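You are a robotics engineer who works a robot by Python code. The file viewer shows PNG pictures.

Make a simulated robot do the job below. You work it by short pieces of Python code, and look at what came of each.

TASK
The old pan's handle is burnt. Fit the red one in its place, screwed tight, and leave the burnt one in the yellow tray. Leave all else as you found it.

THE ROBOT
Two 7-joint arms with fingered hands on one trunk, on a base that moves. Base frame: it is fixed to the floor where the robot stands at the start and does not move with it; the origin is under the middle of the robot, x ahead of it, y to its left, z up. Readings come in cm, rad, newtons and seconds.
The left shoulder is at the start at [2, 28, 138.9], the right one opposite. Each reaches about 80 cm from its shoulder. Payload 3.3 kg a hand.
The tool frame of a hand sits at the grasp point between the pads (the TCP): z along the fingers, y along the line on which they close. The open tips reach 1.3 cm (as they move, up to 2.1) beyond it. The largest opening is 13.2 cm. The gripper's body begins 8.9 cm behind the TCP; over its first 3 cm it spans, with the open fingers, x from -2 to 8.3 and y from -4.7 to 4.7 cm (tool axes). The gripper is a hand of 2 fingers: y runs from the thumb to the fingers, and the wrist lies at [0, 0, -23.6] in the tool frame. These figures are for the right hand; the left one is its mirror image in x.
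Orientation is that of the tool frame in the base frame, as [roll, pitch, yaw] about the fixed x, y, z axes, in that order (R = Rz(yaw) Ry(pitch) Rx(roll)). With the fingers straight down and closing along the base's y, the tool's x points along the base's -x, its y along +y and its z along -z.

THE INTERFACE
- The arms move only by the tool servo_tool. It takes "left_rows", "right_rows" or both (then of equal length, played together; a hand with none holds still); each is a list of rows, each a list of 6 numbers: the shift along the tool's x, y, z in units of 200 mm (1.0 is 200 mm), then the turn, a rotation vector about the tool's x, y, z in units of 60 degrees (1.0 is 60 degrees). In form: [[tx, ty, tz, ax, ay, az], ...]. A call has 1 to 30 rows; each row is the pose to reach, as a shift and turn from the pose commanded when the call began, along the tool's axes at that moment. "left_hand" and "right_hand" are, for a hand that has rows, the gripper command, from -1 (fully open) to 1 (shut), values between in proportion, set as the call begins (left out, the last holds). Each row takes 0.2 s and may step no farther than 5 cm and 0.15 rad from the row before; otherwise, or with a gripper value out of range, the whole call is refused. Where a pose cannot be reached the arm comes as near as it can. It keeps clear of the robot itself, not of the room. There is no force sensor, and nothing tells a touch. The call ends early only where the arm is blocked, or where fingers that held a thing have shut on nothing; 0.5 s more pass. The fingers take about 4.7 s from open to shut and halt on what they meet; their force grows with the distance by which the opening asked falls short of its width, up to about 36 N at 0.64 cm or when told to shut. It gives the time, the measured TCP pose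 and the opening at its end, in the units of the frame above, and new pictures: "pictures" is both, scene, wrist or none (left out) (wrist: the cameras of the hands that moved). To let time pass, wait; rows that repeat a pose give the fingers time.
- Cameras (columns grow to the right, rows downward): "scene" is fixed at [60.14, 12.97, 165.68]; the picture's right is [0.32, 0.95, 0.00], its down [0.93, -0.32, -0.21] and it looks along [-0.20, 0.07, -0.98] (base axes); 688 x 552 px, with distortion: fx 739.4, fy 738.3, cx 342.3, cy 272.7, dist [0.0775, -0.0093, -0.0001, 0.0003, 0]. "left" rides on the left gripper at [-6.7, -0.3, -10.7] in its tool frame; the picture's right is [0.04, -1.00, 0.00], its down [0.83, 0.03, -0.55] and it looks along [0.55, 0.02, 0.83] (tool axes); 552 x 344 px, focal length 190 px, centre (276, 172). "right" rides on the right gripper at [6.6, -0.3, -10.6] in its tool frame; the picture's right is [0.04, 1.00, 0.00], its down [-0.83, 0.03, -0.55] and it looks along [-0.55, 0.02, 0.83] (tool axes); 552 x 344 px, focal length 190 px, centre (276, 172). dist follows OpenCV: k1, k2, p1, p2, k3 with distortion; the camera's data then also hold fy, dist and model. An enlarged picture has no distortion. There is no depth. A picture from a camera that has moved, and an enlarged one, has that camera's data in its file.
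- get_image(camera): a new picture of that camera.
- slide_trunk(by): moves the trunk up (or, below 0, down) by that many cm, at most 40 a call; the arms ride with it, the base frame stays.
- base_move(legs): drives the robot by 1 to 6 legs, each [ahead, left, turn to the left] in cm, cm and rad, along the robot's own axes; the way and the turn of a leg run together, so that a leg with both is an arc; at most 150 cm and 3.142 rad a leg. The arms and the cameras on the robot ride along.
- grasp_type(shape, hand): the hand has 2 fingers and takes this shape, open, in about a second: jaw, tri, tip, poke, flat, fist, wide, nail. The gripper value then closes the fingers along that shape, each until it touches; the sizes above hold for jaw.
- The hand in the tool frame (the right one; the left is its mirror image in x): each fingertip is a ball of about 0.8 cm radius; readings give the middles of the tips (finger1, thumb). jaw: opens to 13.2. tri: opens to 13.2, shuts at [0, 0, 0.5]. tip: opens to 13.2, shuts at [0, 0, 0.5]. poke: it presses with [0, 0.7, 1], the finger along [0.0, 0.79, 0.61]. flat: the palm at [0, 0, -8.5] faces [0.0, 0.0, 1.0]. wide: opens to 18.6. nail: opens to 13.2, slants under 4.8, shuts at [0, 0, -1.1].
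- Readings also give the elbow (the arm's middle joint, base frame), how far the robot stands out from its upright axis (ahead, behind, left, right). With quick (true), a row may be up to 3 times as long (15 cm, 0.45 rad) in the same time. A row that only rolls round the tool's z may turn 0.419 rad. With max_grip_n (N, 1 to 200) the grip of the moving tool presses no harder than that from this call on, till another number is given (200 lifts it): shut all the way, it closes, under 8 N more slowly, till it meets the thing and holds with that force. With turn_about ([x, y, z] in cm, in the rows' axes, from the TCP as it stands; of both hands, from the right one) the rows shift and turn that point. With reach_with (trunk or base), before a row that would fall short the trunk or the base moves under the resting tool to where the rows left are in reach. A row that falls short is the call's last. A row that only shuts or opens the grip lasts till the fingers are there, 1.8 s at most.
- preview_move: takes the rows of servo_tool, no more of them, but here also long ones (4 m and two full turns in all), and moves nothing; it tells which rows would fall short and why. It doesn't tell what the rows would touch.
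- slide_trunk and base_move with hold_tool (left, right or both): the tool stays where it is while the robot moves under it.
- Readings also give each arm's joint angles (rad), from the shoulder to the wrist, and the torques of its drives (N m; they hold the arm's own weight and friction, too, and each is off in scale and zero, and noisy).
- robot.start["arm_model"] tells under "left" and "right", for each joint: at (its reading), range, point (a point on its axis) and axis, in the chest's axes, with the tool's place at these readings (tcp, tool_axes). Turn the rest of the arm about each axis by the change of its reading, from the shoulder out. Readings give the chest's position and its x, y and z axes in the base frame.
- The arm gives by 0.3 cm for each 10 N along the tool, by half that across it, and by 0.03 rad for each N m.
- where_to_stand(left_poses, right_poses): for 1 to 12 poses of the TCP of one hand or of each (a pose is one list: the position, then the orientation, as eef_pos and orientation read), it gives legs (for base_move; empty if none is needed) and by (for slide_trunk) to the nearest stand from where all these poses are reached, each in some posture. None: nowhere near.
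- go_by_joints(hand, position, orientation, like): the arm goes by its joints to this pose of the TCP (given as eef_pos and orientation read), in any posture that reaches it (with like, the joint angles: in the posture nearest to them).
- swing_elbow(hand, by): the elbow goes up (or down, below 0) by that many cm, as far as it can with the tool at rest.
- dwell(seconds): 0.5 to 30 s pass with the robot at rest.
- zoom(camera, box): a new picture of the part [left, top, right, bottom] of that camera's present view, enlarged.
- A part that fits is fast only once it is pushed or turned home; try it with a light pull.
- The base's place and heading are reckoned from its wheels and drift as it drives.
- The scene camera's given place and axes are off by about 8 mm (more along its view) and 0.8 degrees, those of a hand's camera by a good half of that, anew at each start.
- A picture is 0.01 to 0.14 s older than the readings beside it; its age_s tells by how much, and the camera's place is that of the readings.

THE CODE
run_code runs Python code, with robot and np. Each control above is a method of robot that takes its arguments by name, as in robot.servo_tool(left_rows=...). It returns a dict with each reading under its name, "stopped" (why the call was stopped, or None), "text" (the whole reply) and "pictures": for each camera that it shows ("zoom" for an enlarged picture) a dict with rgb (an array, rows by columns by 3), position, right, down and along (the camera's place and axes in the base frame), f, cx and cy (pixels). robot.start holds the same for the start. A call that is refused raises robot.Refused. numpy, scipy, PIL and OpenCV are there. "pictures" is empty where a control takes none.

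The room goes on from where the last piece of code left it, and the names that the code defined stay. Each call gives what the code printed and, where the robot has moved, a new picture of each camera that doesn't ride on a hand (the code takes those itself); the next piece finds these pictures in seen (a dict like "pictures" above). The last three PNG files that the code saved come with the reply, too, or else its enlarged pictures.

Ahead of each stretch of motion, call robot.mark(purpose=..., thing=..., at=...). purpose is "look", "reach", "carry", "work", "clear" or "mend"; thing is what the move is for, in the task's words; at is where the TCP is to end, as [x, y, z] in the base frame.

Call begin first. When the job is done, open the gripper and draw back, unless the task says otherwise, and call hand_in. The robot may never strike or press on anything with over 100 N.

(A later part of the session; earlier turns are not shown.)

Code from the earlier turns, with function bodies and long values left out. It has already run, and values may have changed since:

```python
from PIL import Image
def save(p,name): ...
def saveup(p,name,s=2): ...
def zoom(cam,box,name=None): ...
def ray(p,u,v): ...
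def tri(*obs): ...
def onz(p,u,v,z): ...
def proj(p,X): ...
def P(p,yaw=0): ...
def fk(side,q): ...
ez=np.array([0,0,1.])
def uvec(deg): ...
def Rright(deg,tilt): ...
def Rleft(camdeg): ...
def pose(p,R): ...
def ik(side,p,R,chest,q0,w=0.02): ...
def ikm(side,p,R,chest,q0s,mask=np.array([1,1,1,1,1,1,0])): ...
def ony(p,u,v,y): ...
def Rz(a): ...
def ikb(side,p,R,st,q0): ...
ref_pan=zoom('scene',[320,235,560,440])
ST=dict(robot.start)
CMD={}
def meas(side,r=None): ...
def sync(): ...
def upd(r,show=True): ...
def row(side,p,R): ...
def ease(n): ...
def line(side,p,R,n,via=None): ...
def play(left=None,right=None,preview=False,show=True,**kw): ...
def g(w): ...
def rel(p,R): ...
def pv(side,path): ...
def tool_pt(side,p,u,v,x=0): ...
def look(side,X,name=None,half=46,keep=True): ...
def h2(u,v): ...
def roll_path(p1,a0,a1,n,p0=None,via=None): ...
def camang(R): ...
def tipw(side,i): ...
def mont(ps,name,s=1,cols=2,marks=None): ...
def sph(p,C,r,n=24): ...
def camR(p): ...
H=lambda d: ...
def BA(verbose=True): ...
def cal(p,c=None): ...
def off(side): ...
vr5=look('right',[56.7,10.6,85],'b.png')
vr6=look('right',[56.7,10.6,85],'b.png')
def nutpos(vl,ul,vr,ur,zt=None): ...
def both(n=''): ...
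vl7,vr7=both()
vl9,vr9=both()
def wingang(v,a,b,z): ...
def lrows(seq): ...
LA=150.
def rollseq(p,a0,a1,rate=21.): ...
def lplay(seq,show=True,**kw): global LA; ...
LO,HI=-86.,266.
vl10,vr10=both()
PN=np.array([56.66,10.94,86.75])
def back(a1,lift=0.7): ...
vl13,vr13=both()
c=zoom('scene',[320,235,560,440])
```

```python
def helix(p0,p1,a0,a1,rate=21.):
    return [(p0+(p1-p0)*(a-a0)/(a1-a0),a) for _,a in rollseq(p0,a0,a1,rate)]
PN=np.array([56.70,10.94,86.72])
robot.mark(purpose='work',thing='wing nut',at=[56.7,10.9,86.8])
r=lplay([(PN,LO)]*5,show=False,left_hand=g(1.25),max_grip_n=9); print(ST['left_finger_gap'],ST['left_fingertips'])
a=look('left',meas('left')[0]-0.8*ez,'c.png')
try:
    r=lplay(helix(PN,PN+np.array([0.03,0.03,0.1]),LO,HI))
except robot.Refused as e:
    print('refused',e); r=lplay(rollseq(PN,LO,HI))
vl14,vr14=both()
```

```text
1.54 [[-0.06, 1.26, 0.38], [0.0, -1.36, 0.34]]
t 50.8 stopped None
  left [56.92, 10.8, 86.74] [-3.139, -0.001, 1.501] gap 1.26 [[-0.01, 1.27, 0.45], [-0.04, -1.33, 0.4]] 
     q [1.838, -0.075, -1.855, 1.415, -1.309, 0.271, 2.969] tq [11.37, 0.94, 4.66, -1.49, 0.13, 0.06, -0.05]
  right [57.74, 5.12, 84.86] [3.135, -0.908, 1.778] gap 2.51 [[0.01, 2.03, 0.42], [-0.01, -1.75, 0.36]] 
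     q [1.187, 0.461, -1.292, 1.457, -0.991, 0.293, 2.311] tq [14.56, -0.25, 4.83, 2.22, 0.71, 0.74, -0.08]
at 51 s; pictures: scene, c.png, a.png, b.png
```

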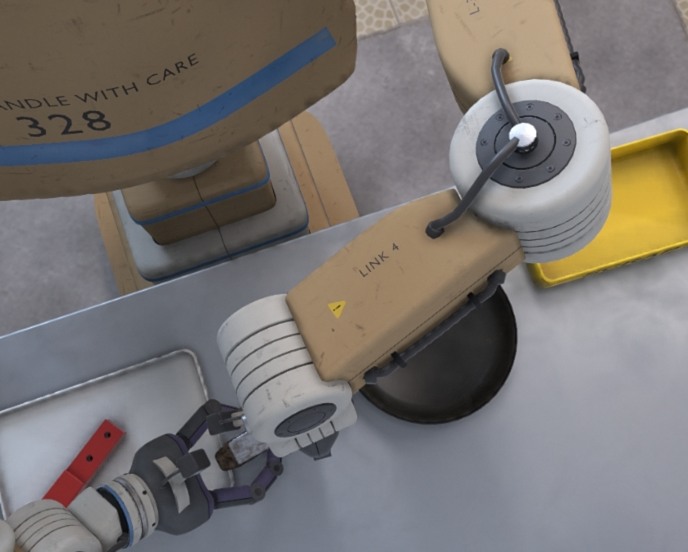

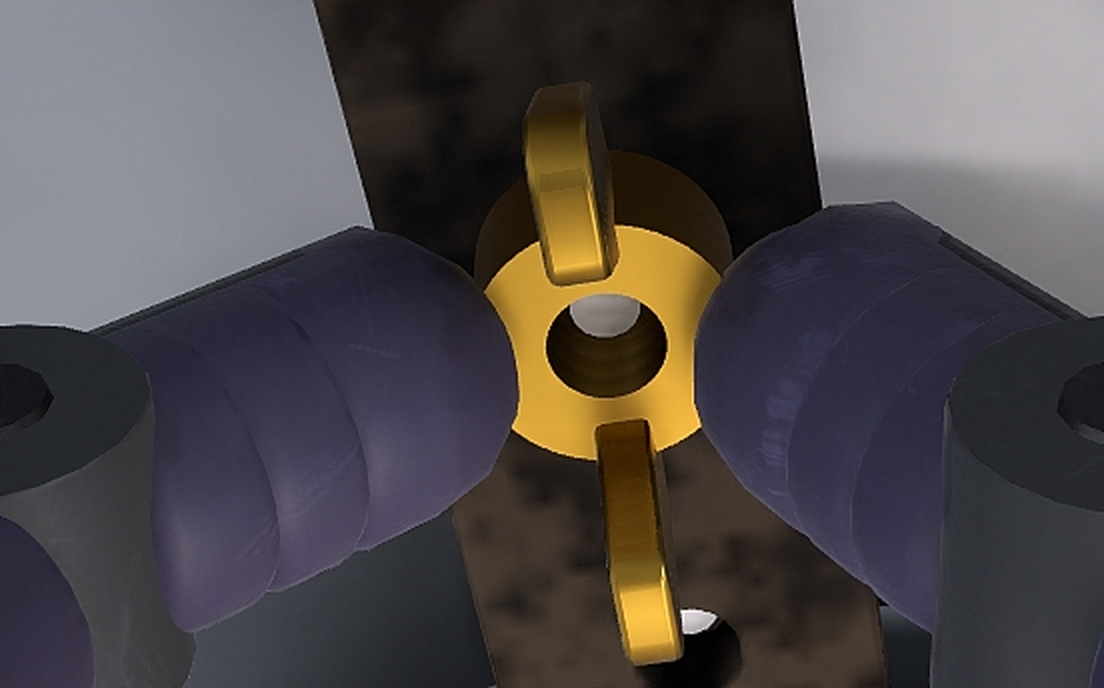

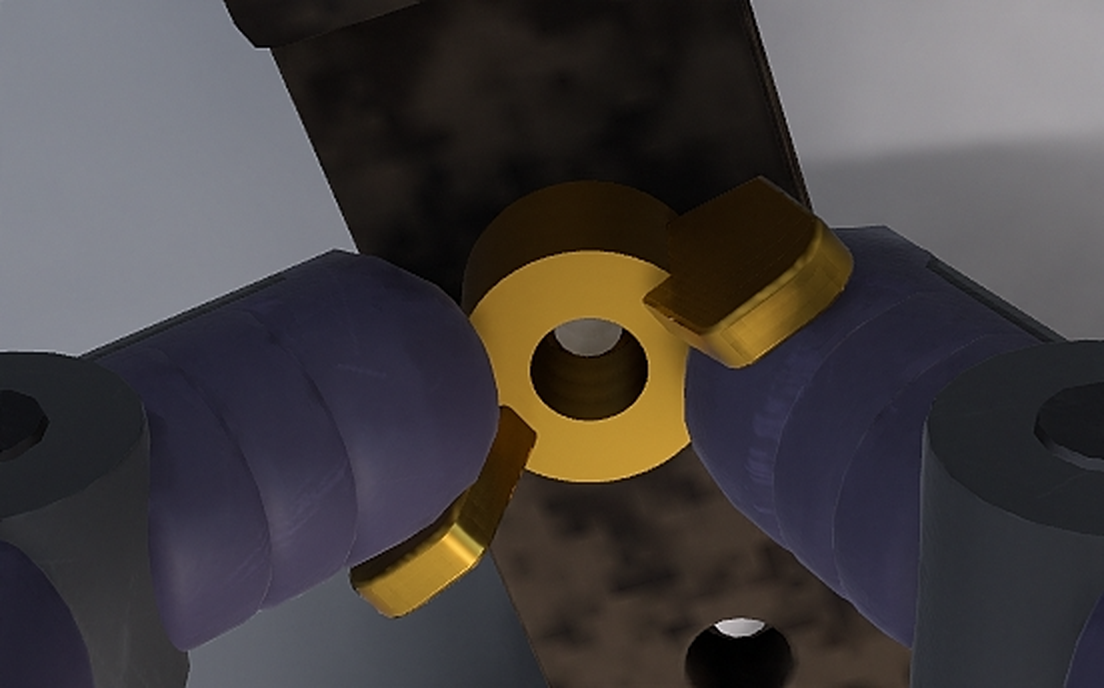

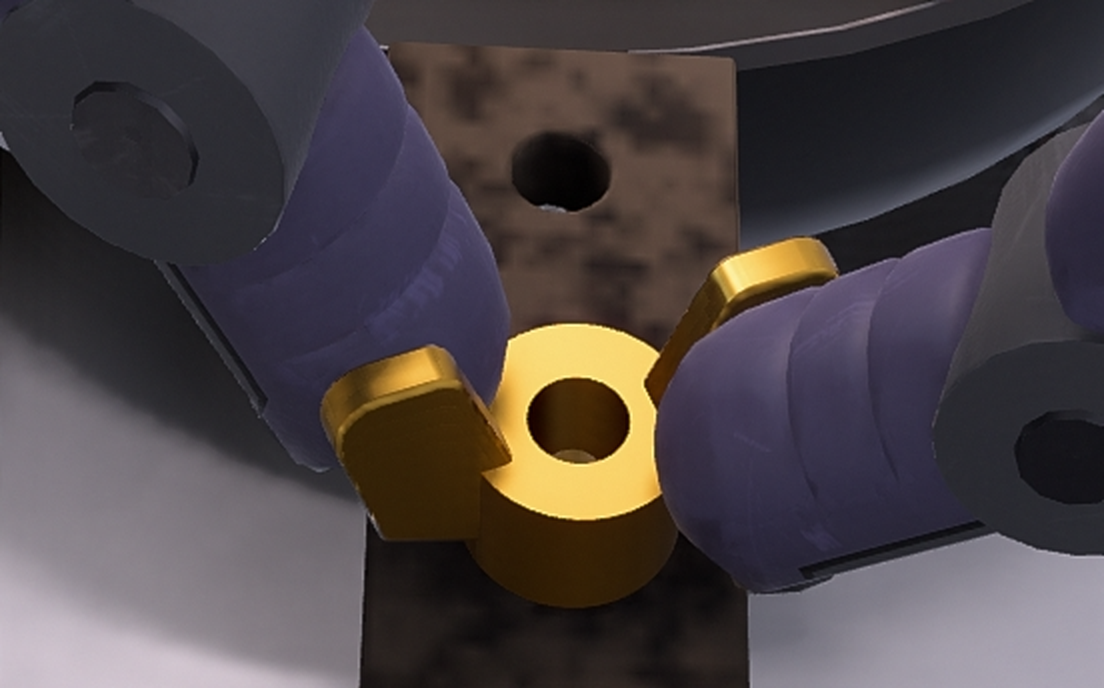

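```python
LO=-90.
r=back(LO)
vl15,vr15=both()
for v,uv,c in ((vr5,(600,307),None),(vr6,(602,319),None),(vr7,(596,413),(415,32)),(vr9,(563.5,393.5),(382,22)),(vr10,(565,400),(385,34)),(vr13,(571,407),(384,37)),(vr14,(578,420),(387,43))):
    print(onz(cal(v),*h2(*uv),86.13), None if c is None else onz(cal(v),*h2(*c),85.2),v['cx'],v['cy'])
L15=robot.get_image(camera='left')['pictures']['left']; saveup(L15,'l.png')
```

```text
t 56.7 stopped None
  left [56.94, 11.02, 87.36] [-3.141, -0.006, 1.568] gap 4.34 [[0.02, 2.89, 0.58], [-0.06, -2.89, 0.4]] 
     q [2.147, -0.199, -2.314, 1.555, -0.721, 0.536, -2.955] tq [11.51, 4.16, 2.98, -3.19, -0.08, 0.03, -0.01]
  right [57.75, 5.11, 84.86] [3.135, -0.908, 1.778] gap 2.51 [[0.01, 2.03, 0.42], [-0.01, -1.75, 0.36]] 
     q [1.187, 0.461, -1.292, 1.456, -0.991, 0.293, 2.311] tq [14.73, -0.26, 4.2, 2.65, 0.73, 0.75, -0.1]
[56.643 11.167 86.13 ] None 276.0 643.0
[56.623 11.073 86.13 ] None 270.1 640.6
[56.683 11.023 86.13 ] [54.607 14.765 85.2  ] 264.0 691.0
[56.513 11.12  86.13 ] [54.409 14.813 85.2  ] 252.0 685.0
[56.525 11.087 86.13 ] [54.422 14.768 85.2  ] 252.3 682.1
[56.571 11.077 86.13 ] [54.44  14.746 85.2  ] 252.0 691.0
[56.637 10.95  86.13 ] [54.454 14.68  85.2  ] 252.3 682.1
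at 57 s; pictures: scene, a.png, b.png, l.png
```

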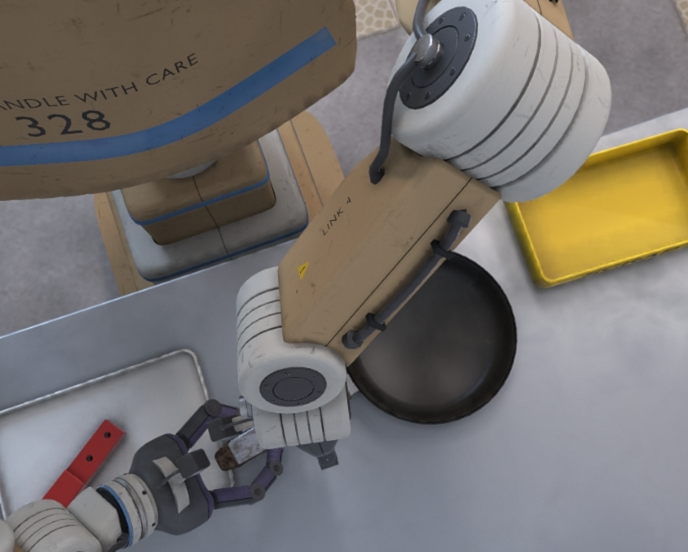

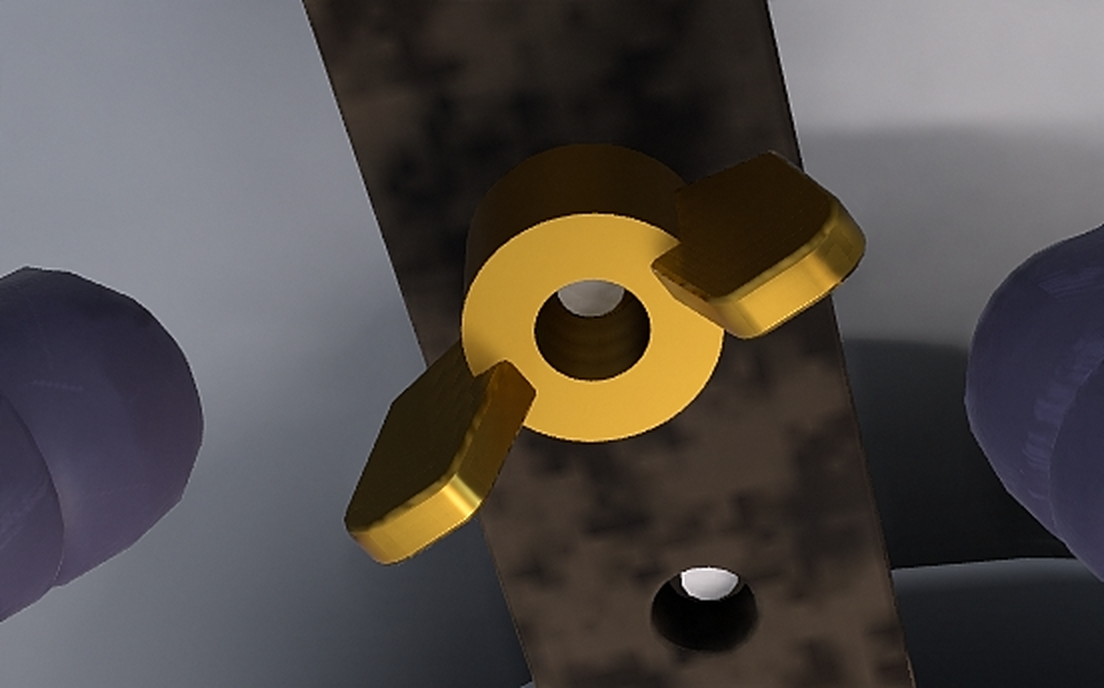

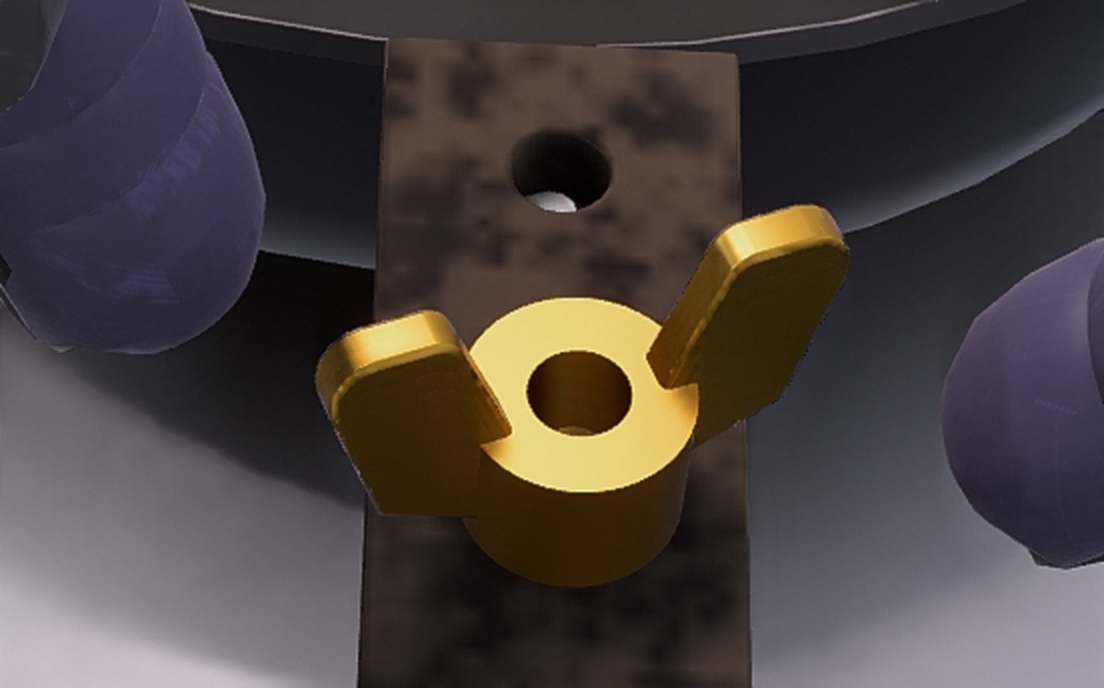

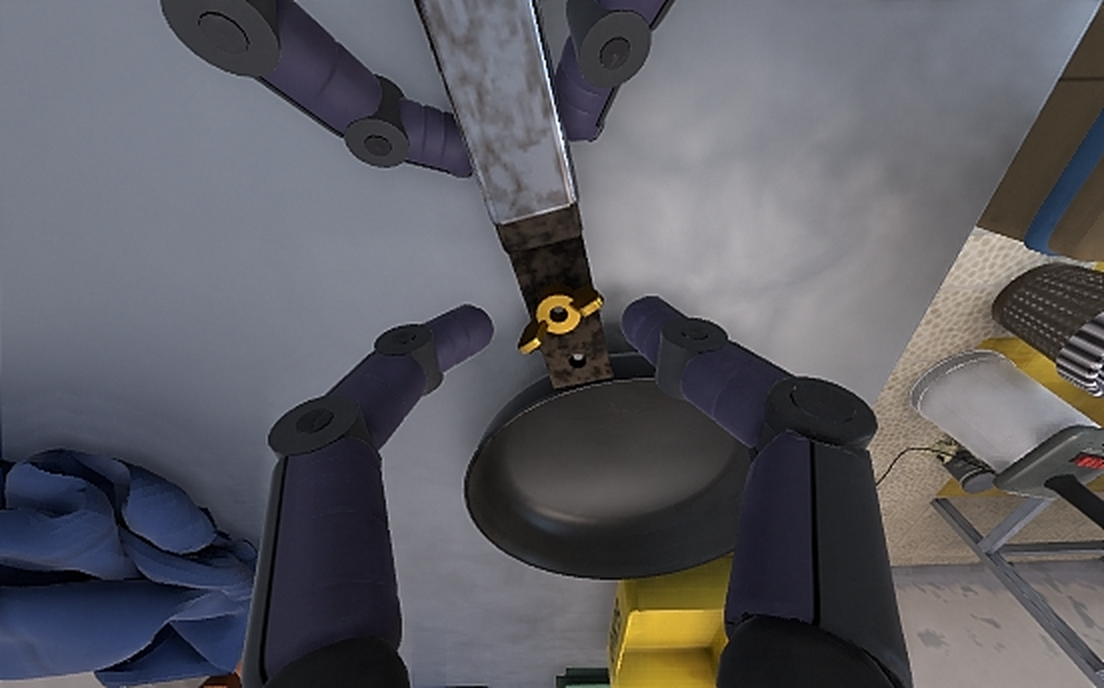

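```python
PN=np.array([56.66,10.97,86.62]); HI=268.
robot.mark(purpose='work',thing='wing nut',at=[56.7,10.9,87.0])
r=lplay([(PN,LO)]*5,show=False,left_hand=g(1.25),max_grip_n=9); print(ST['left_finger_gap'],ST['left_fingertips'],ST['left_eef_pos'])
a=look('left',meas('left')[0]-0.8*ez,'c.png')
r=lplay(helix(PN,PN+np.array([-0.03,0.08,0.38]),LO,HI))
vl16,vr16=both()
```

```text
1.89 [[0.02, 1.52, 0.33], [0.01, -1.55, 0.3]] [56.71, 11.06, 86.45]
t 62.4 stopped None
  left [56.6, 11.07, 86.9] [-3.141, 0.0, 1.538] gap 1.34 [[0.05, 1.39, 0.44], [-0.11, -1.36, 0.44]] 
     q [1.836, -0.061, -1.843, 1.438, -1.316, 0.262, 3.012] tq [12.78, 0.97, 4.59, -1.71, -0.22, 0.24, -0.04]
  right [57.73, 5.14, 84.86] [3.135, -0.908, 1.78] gap 2.51 [[0.01, 2.03, 0.42], [-0.01, -1.75, 0.36]] 
     q [1.187, 0.461, -1.292, 1.459, -0.993, 0.293, 2.313] tq [14.48, 0.06, 4.65, 2.14, 0.81, 0.56, -0.1]
at 62 s; pictures: scene, c.png, a.png, b.png
```

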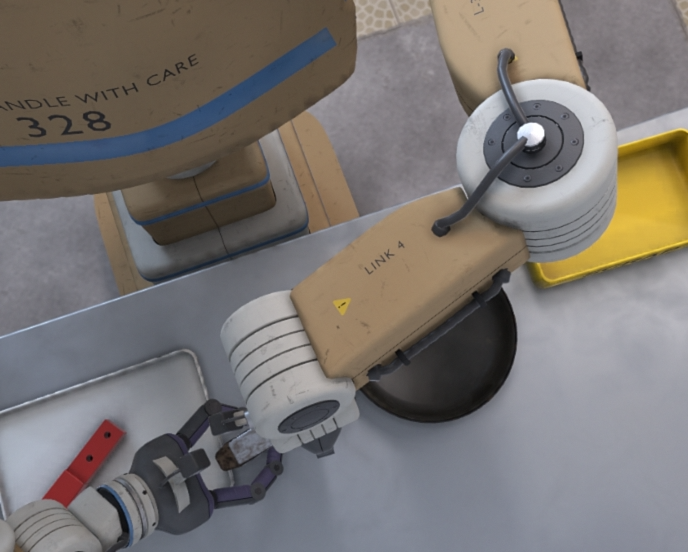

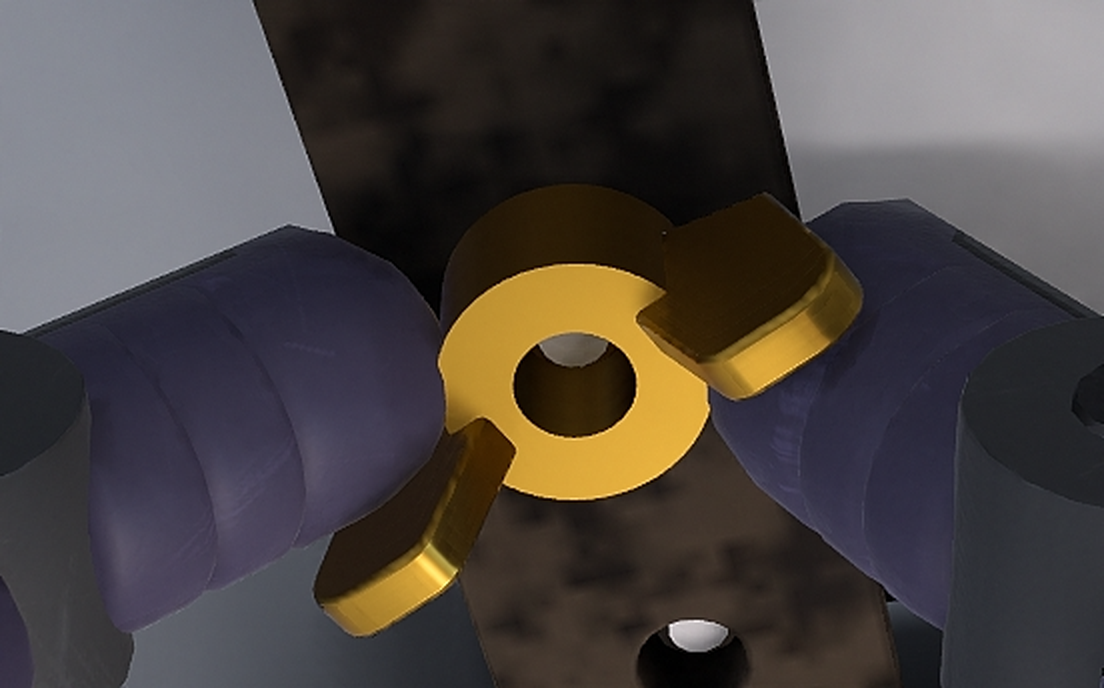

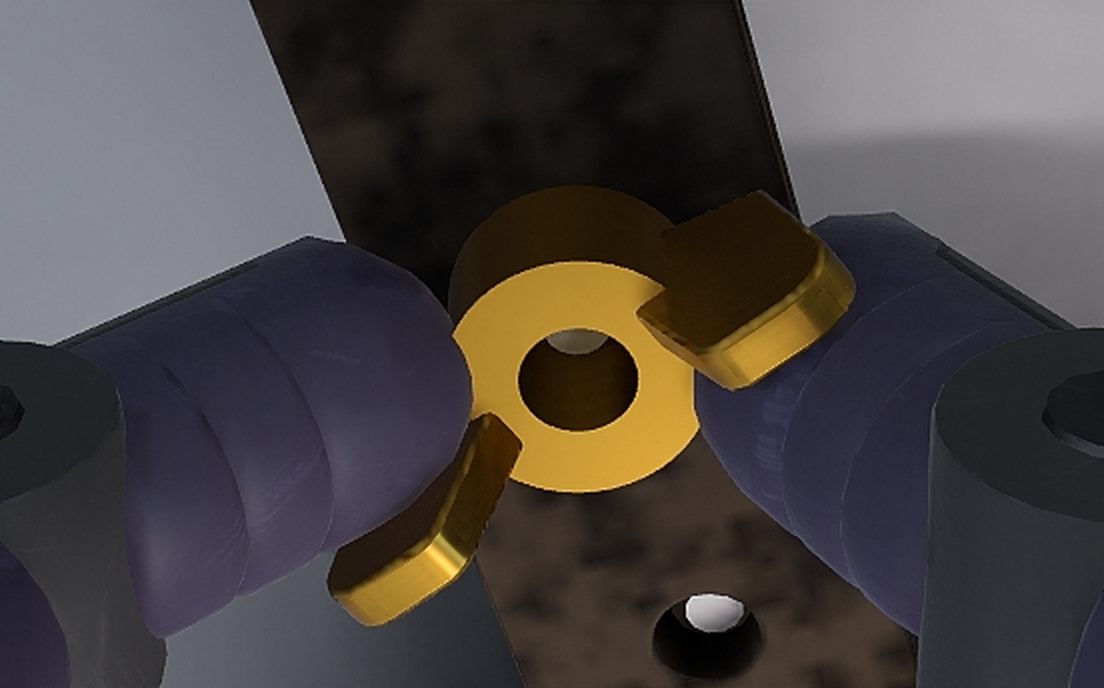

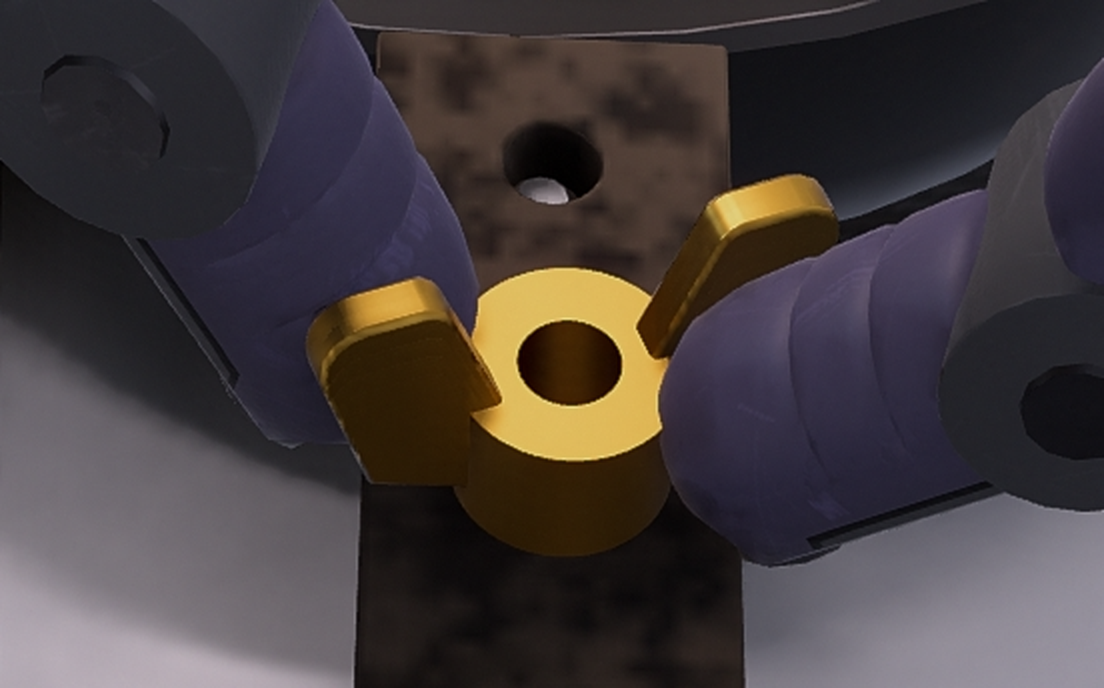

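```python
def back(a1,zup=87.5):
    p=CMD['left'][0]; a=LA; up=np.r_[p[:2],max(zup,p[2])]
    return lplay([(p,a),(p,a),((p+up)/2,a),(up,a)]+rollseq(up,a,a1),show=False,left_hand=g(4.2))
robot.mark(purpose='work',thing='wing nut',at=[56.7,11.0,87.2])
r=back(LO,87.4)
a=look('left',meas('left')[0]-0.8*ez); b=look('right',[56.7,10.9,85.4])
mont([a,b],'c.png',s=2,cols=1)
```

```text
at 68 s; pictures: scene, c.png
```

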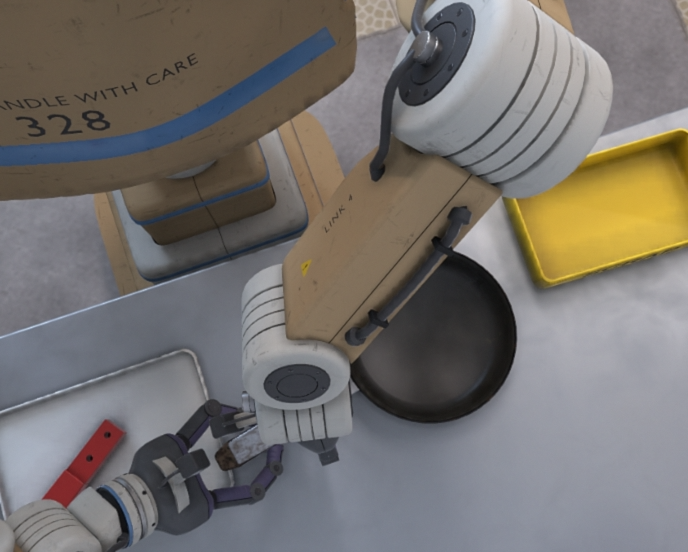

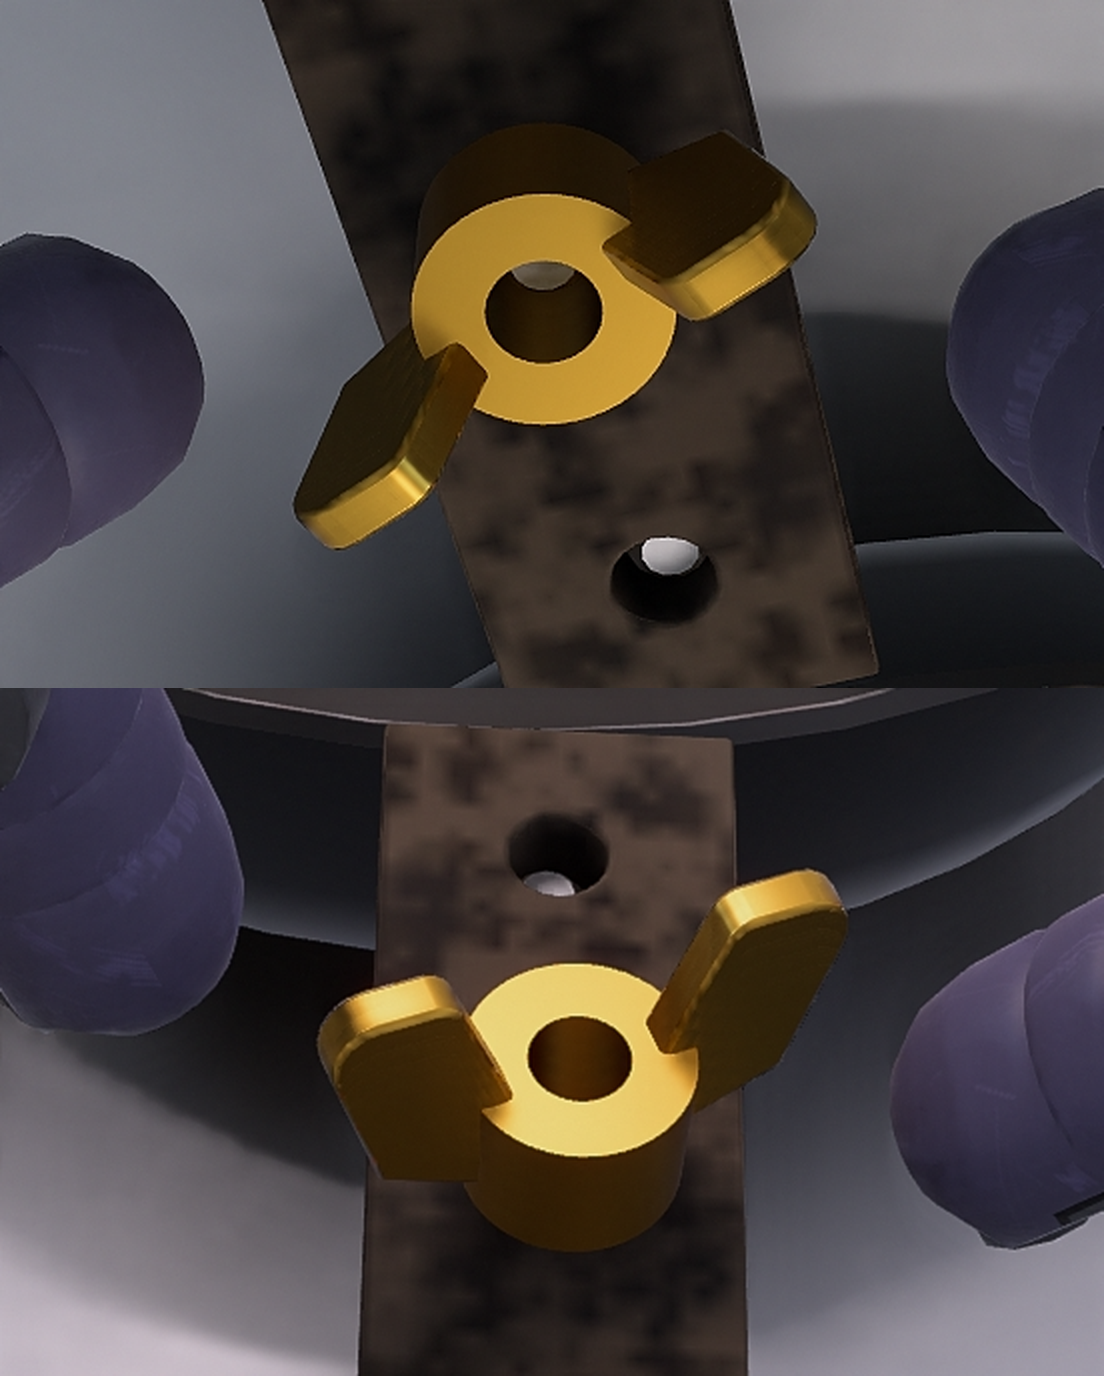

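```python
PN=np.array([56.72,10.99,86.68])
r=lplay([(PN,LO)]*5,show=False,left_hand=g(1.22),max_grip_n=9); print(ST['left_finger_gap'],ST['left_fingertips'],ST['left_eef_pos'])
a=look('left',meas('left')[0]-0.8*ez,'c.png')
r=lplay(helix(PN,np.array([56.66,11.05,87.28]),LO,HI))
vl17,vr17=both()
```

```text
1.55 [[0.0, 1.4, 0.39], [-0.01, -1.49, 0.48]] [56.72, 11.21, 86.5]
t 74.1 stopped None
  left [56.68, 11.17, 87.15] [-3.14, -0.002, 1.538] gap 1.19 [[0.03, 1.2, 0.51], [0.0, -1.48, 0.45]] 
     q [1.843, -0.063, -1.847, 1.436, -1.312, 0.269, 3.018] tq [12.59, 1.26, 4.95, -1.54, -0.1, 0.06, -0.06]
  right [57.74, 5.12, 84.87] [3.135, -0.908, 1.78] gap 2.51 [[0.01, 2.03, 0.42], [-0.01, -1.75, 0.36]] 
     q [1.187, 0.461, -1.292, 1.457, -0.993, 0.293, 2.311] tq [14.66, -0.6, 4.22, 2.35, 0.83, 0.69, 0.01]
at 74 s; pictures: scene, c.png, a.png, b.png
```

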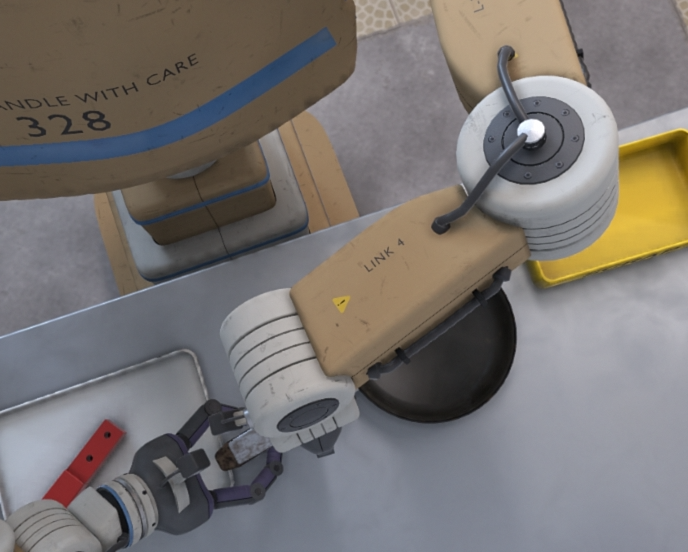

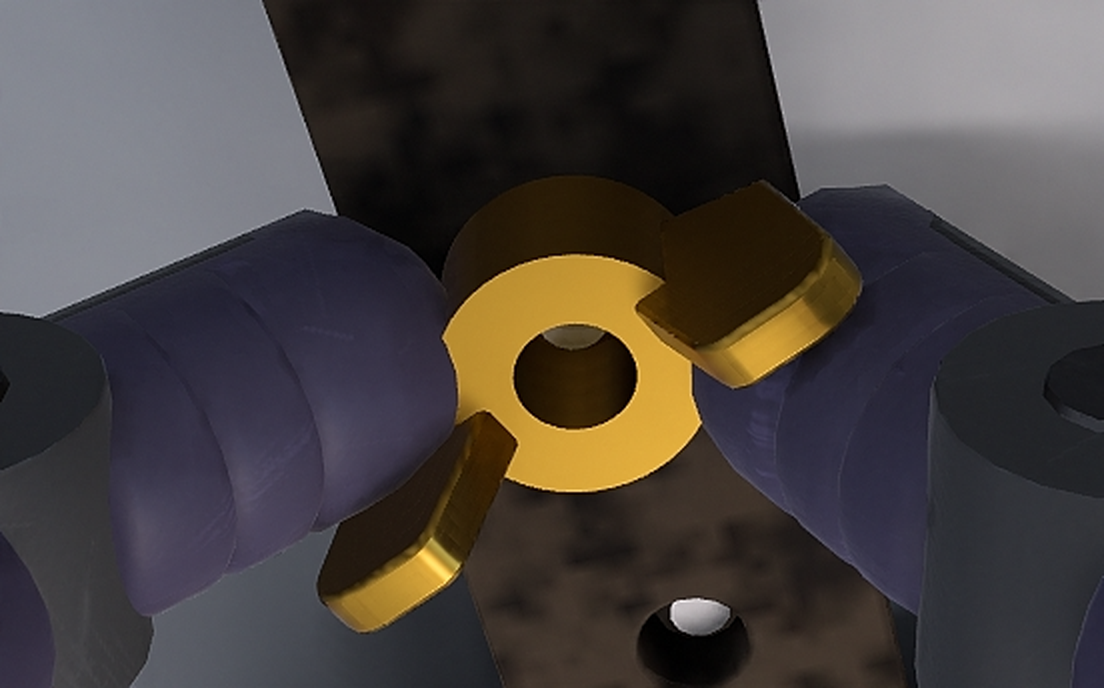

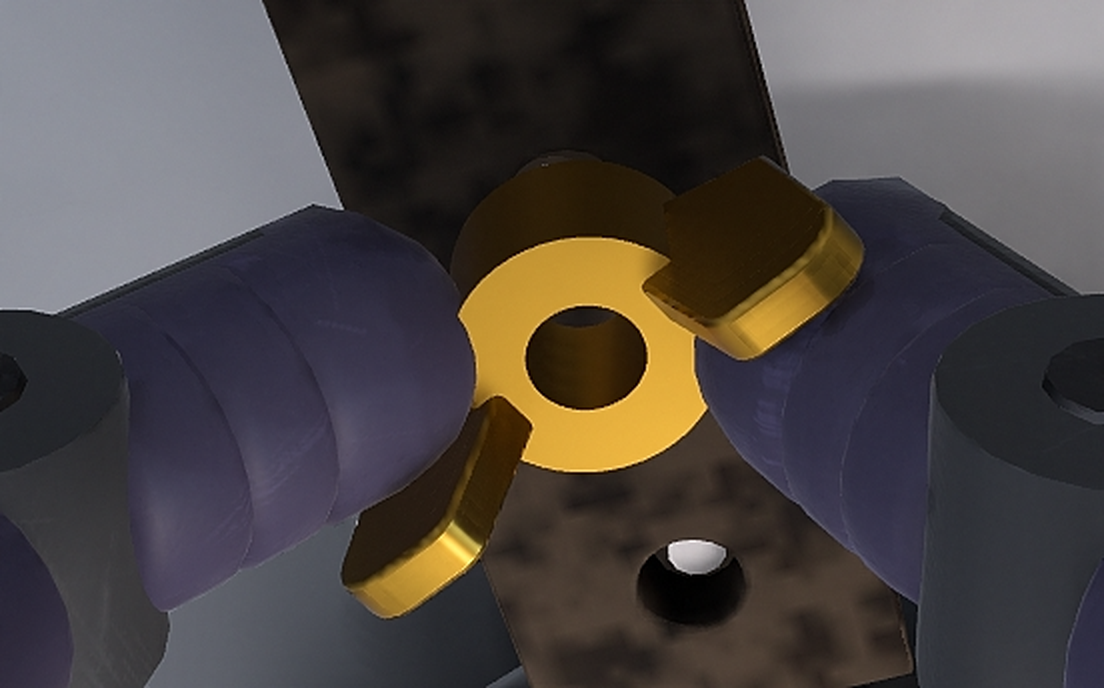

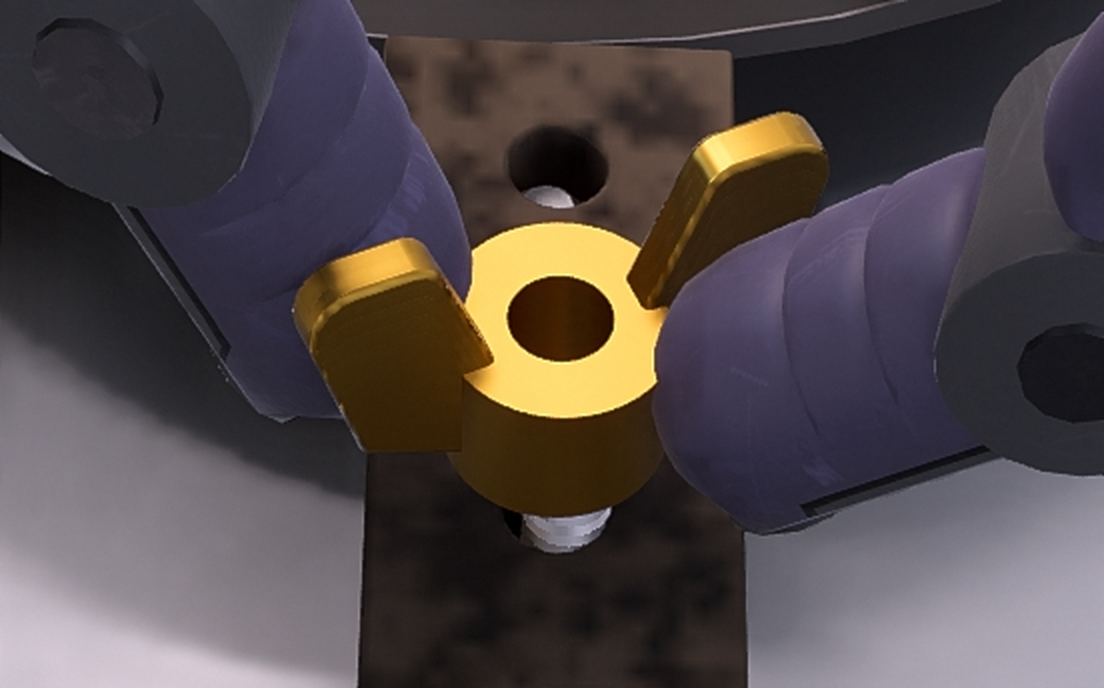

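```python
robot.mark(purpose='carry',thing='wing nut',at=[56.7,11.1,89.8])
p=CMD['left'][0]; P_OFF=p.copy()
r=lplay([(p+h*ez,LA) for h in (0.4,1.1,1.9,2.5)])
vl18=look('left',meas('left')[0]-1.8*ez,'a.png'); vr18=look('right',[56.7,10.9,87],'b.png')
L18=robot.get_image(camera='left')['pictures']['left']; saveup(L18,'l.png')
p=CMD['left'][0]; PARK=np.array([60,30,95.])
seq=[(x[0],LA) for x in line('left',PARK,CMD['left'][1],9,via=[p+np.array([0,5,4])])]
print(robot.preview_move(left_rows=lrows(seq))['text'])
```

```text
t 75.4 stopped None
  left [56.75, 10.98, 89.61] [3.142, 0.001, 1.537] gap 1.06 [[0.03, 1.31, 0.64], [0.0, -1.48, 0.45]] 
     q [1.913, -0.061, -1.836, 1.449, -1.325, 0.333, 3.023] tq [12.44, 1.43, 4.84, -1.87, -0.1, 0.09, 0.01]
  right [57.74, 5.11, 84.86] [3.135, -0.908, 1.778] gap 2.51 [[0.01, 2.03, 0.42], [-0.01, -1.75, 0.36]] 
     q [1.187, 0.461, -1.292, 1.456, -0.993, 0.295, 2.309] tq [14.57, -0.1, 4.65, 2.73, 0.72, 0.6, -0.08]
every row is in reach
left fingertips at the last pose, as now bent (base frame): [[61.5, 30.0, 94.4], [58.6, 30.1, 94.4]]
at 76 s; pictures: scene, a.png, b.png, l.png
```

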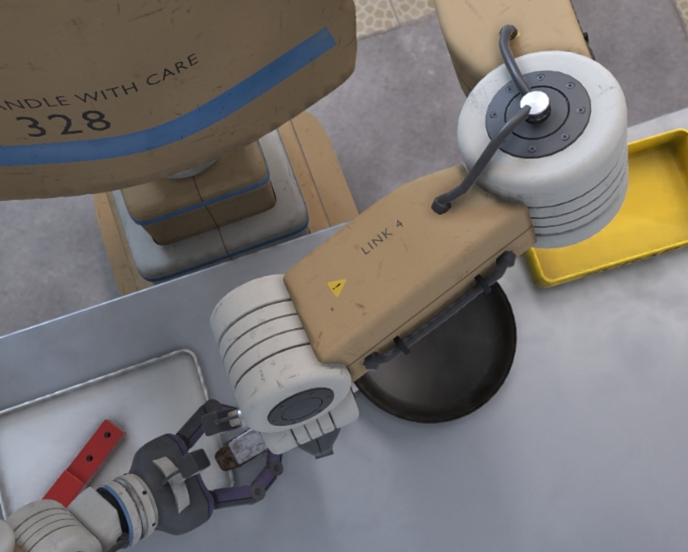

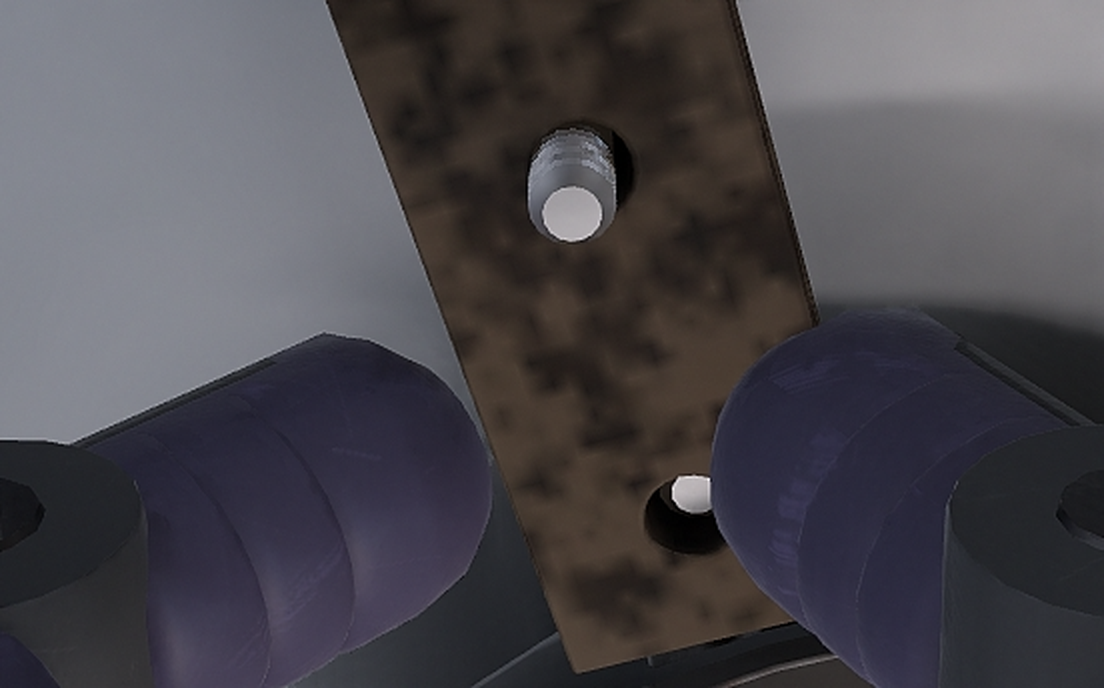

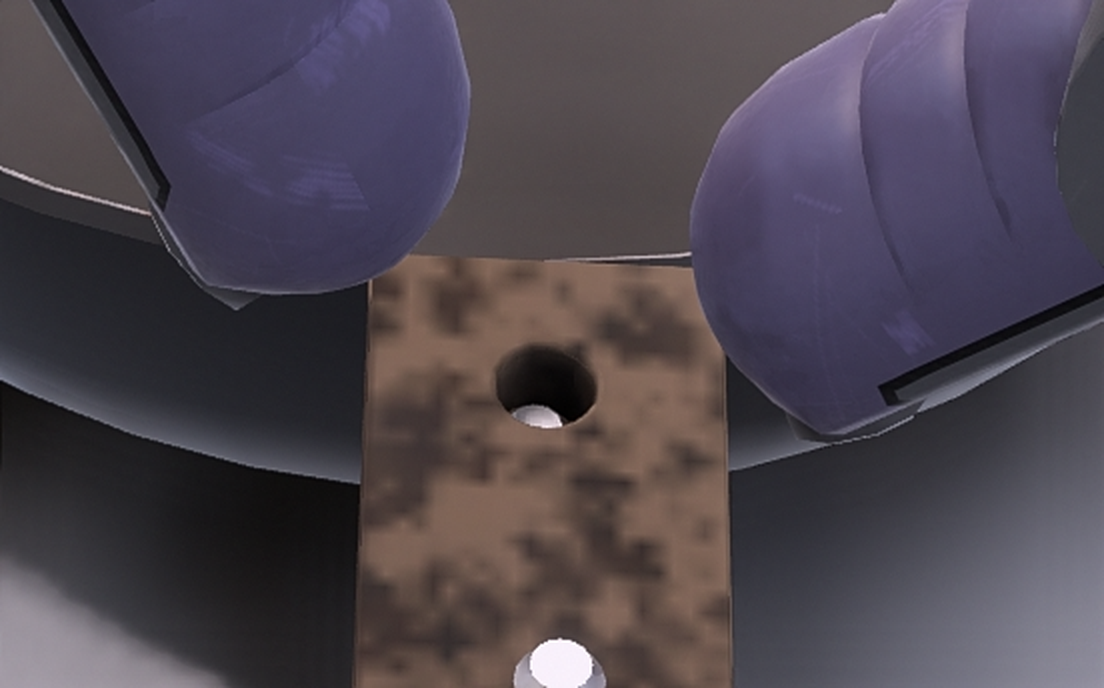

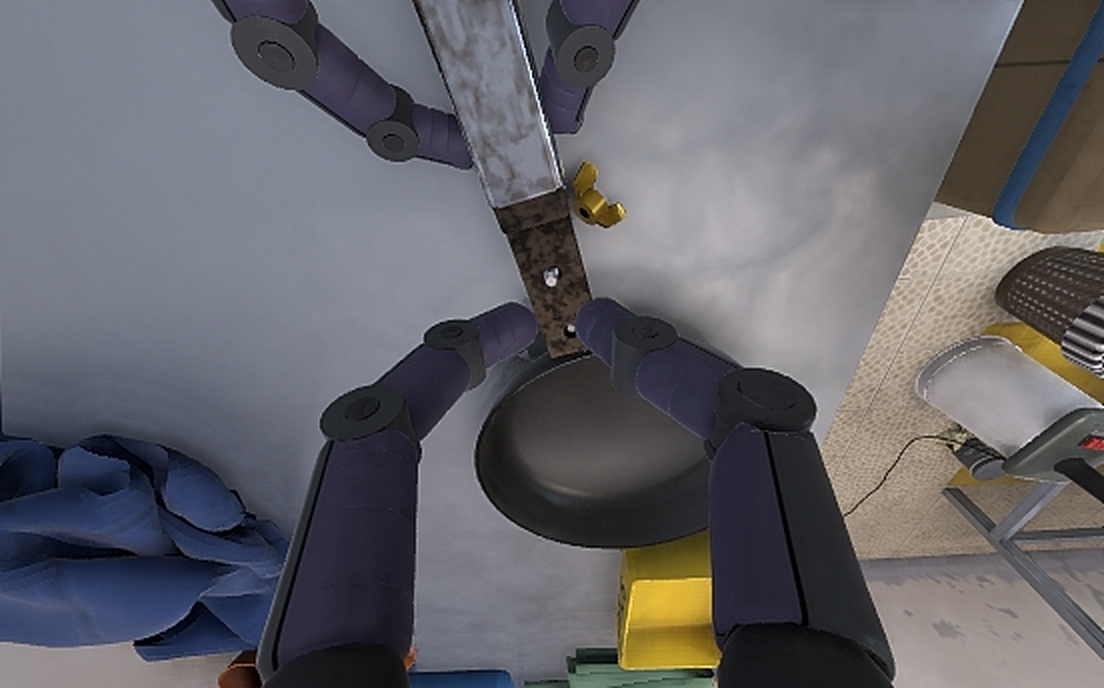

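```python
Xn=onz(cal(L18,'left'),597/2,203/2,81); print(Xn)
nl=look('left',Xn,'a.png',half=30); nr=look('right',Xn,'b.png',half=30)
saveup(robot.get_image(camera='right')['pictures']['right'],'r.png')
vr18b=look('right',[56.7,10.9,85.4])
```

```text
[54.392  9.437 81.   ]
at 76 s; pictures: a.png, b.png, r.png
```

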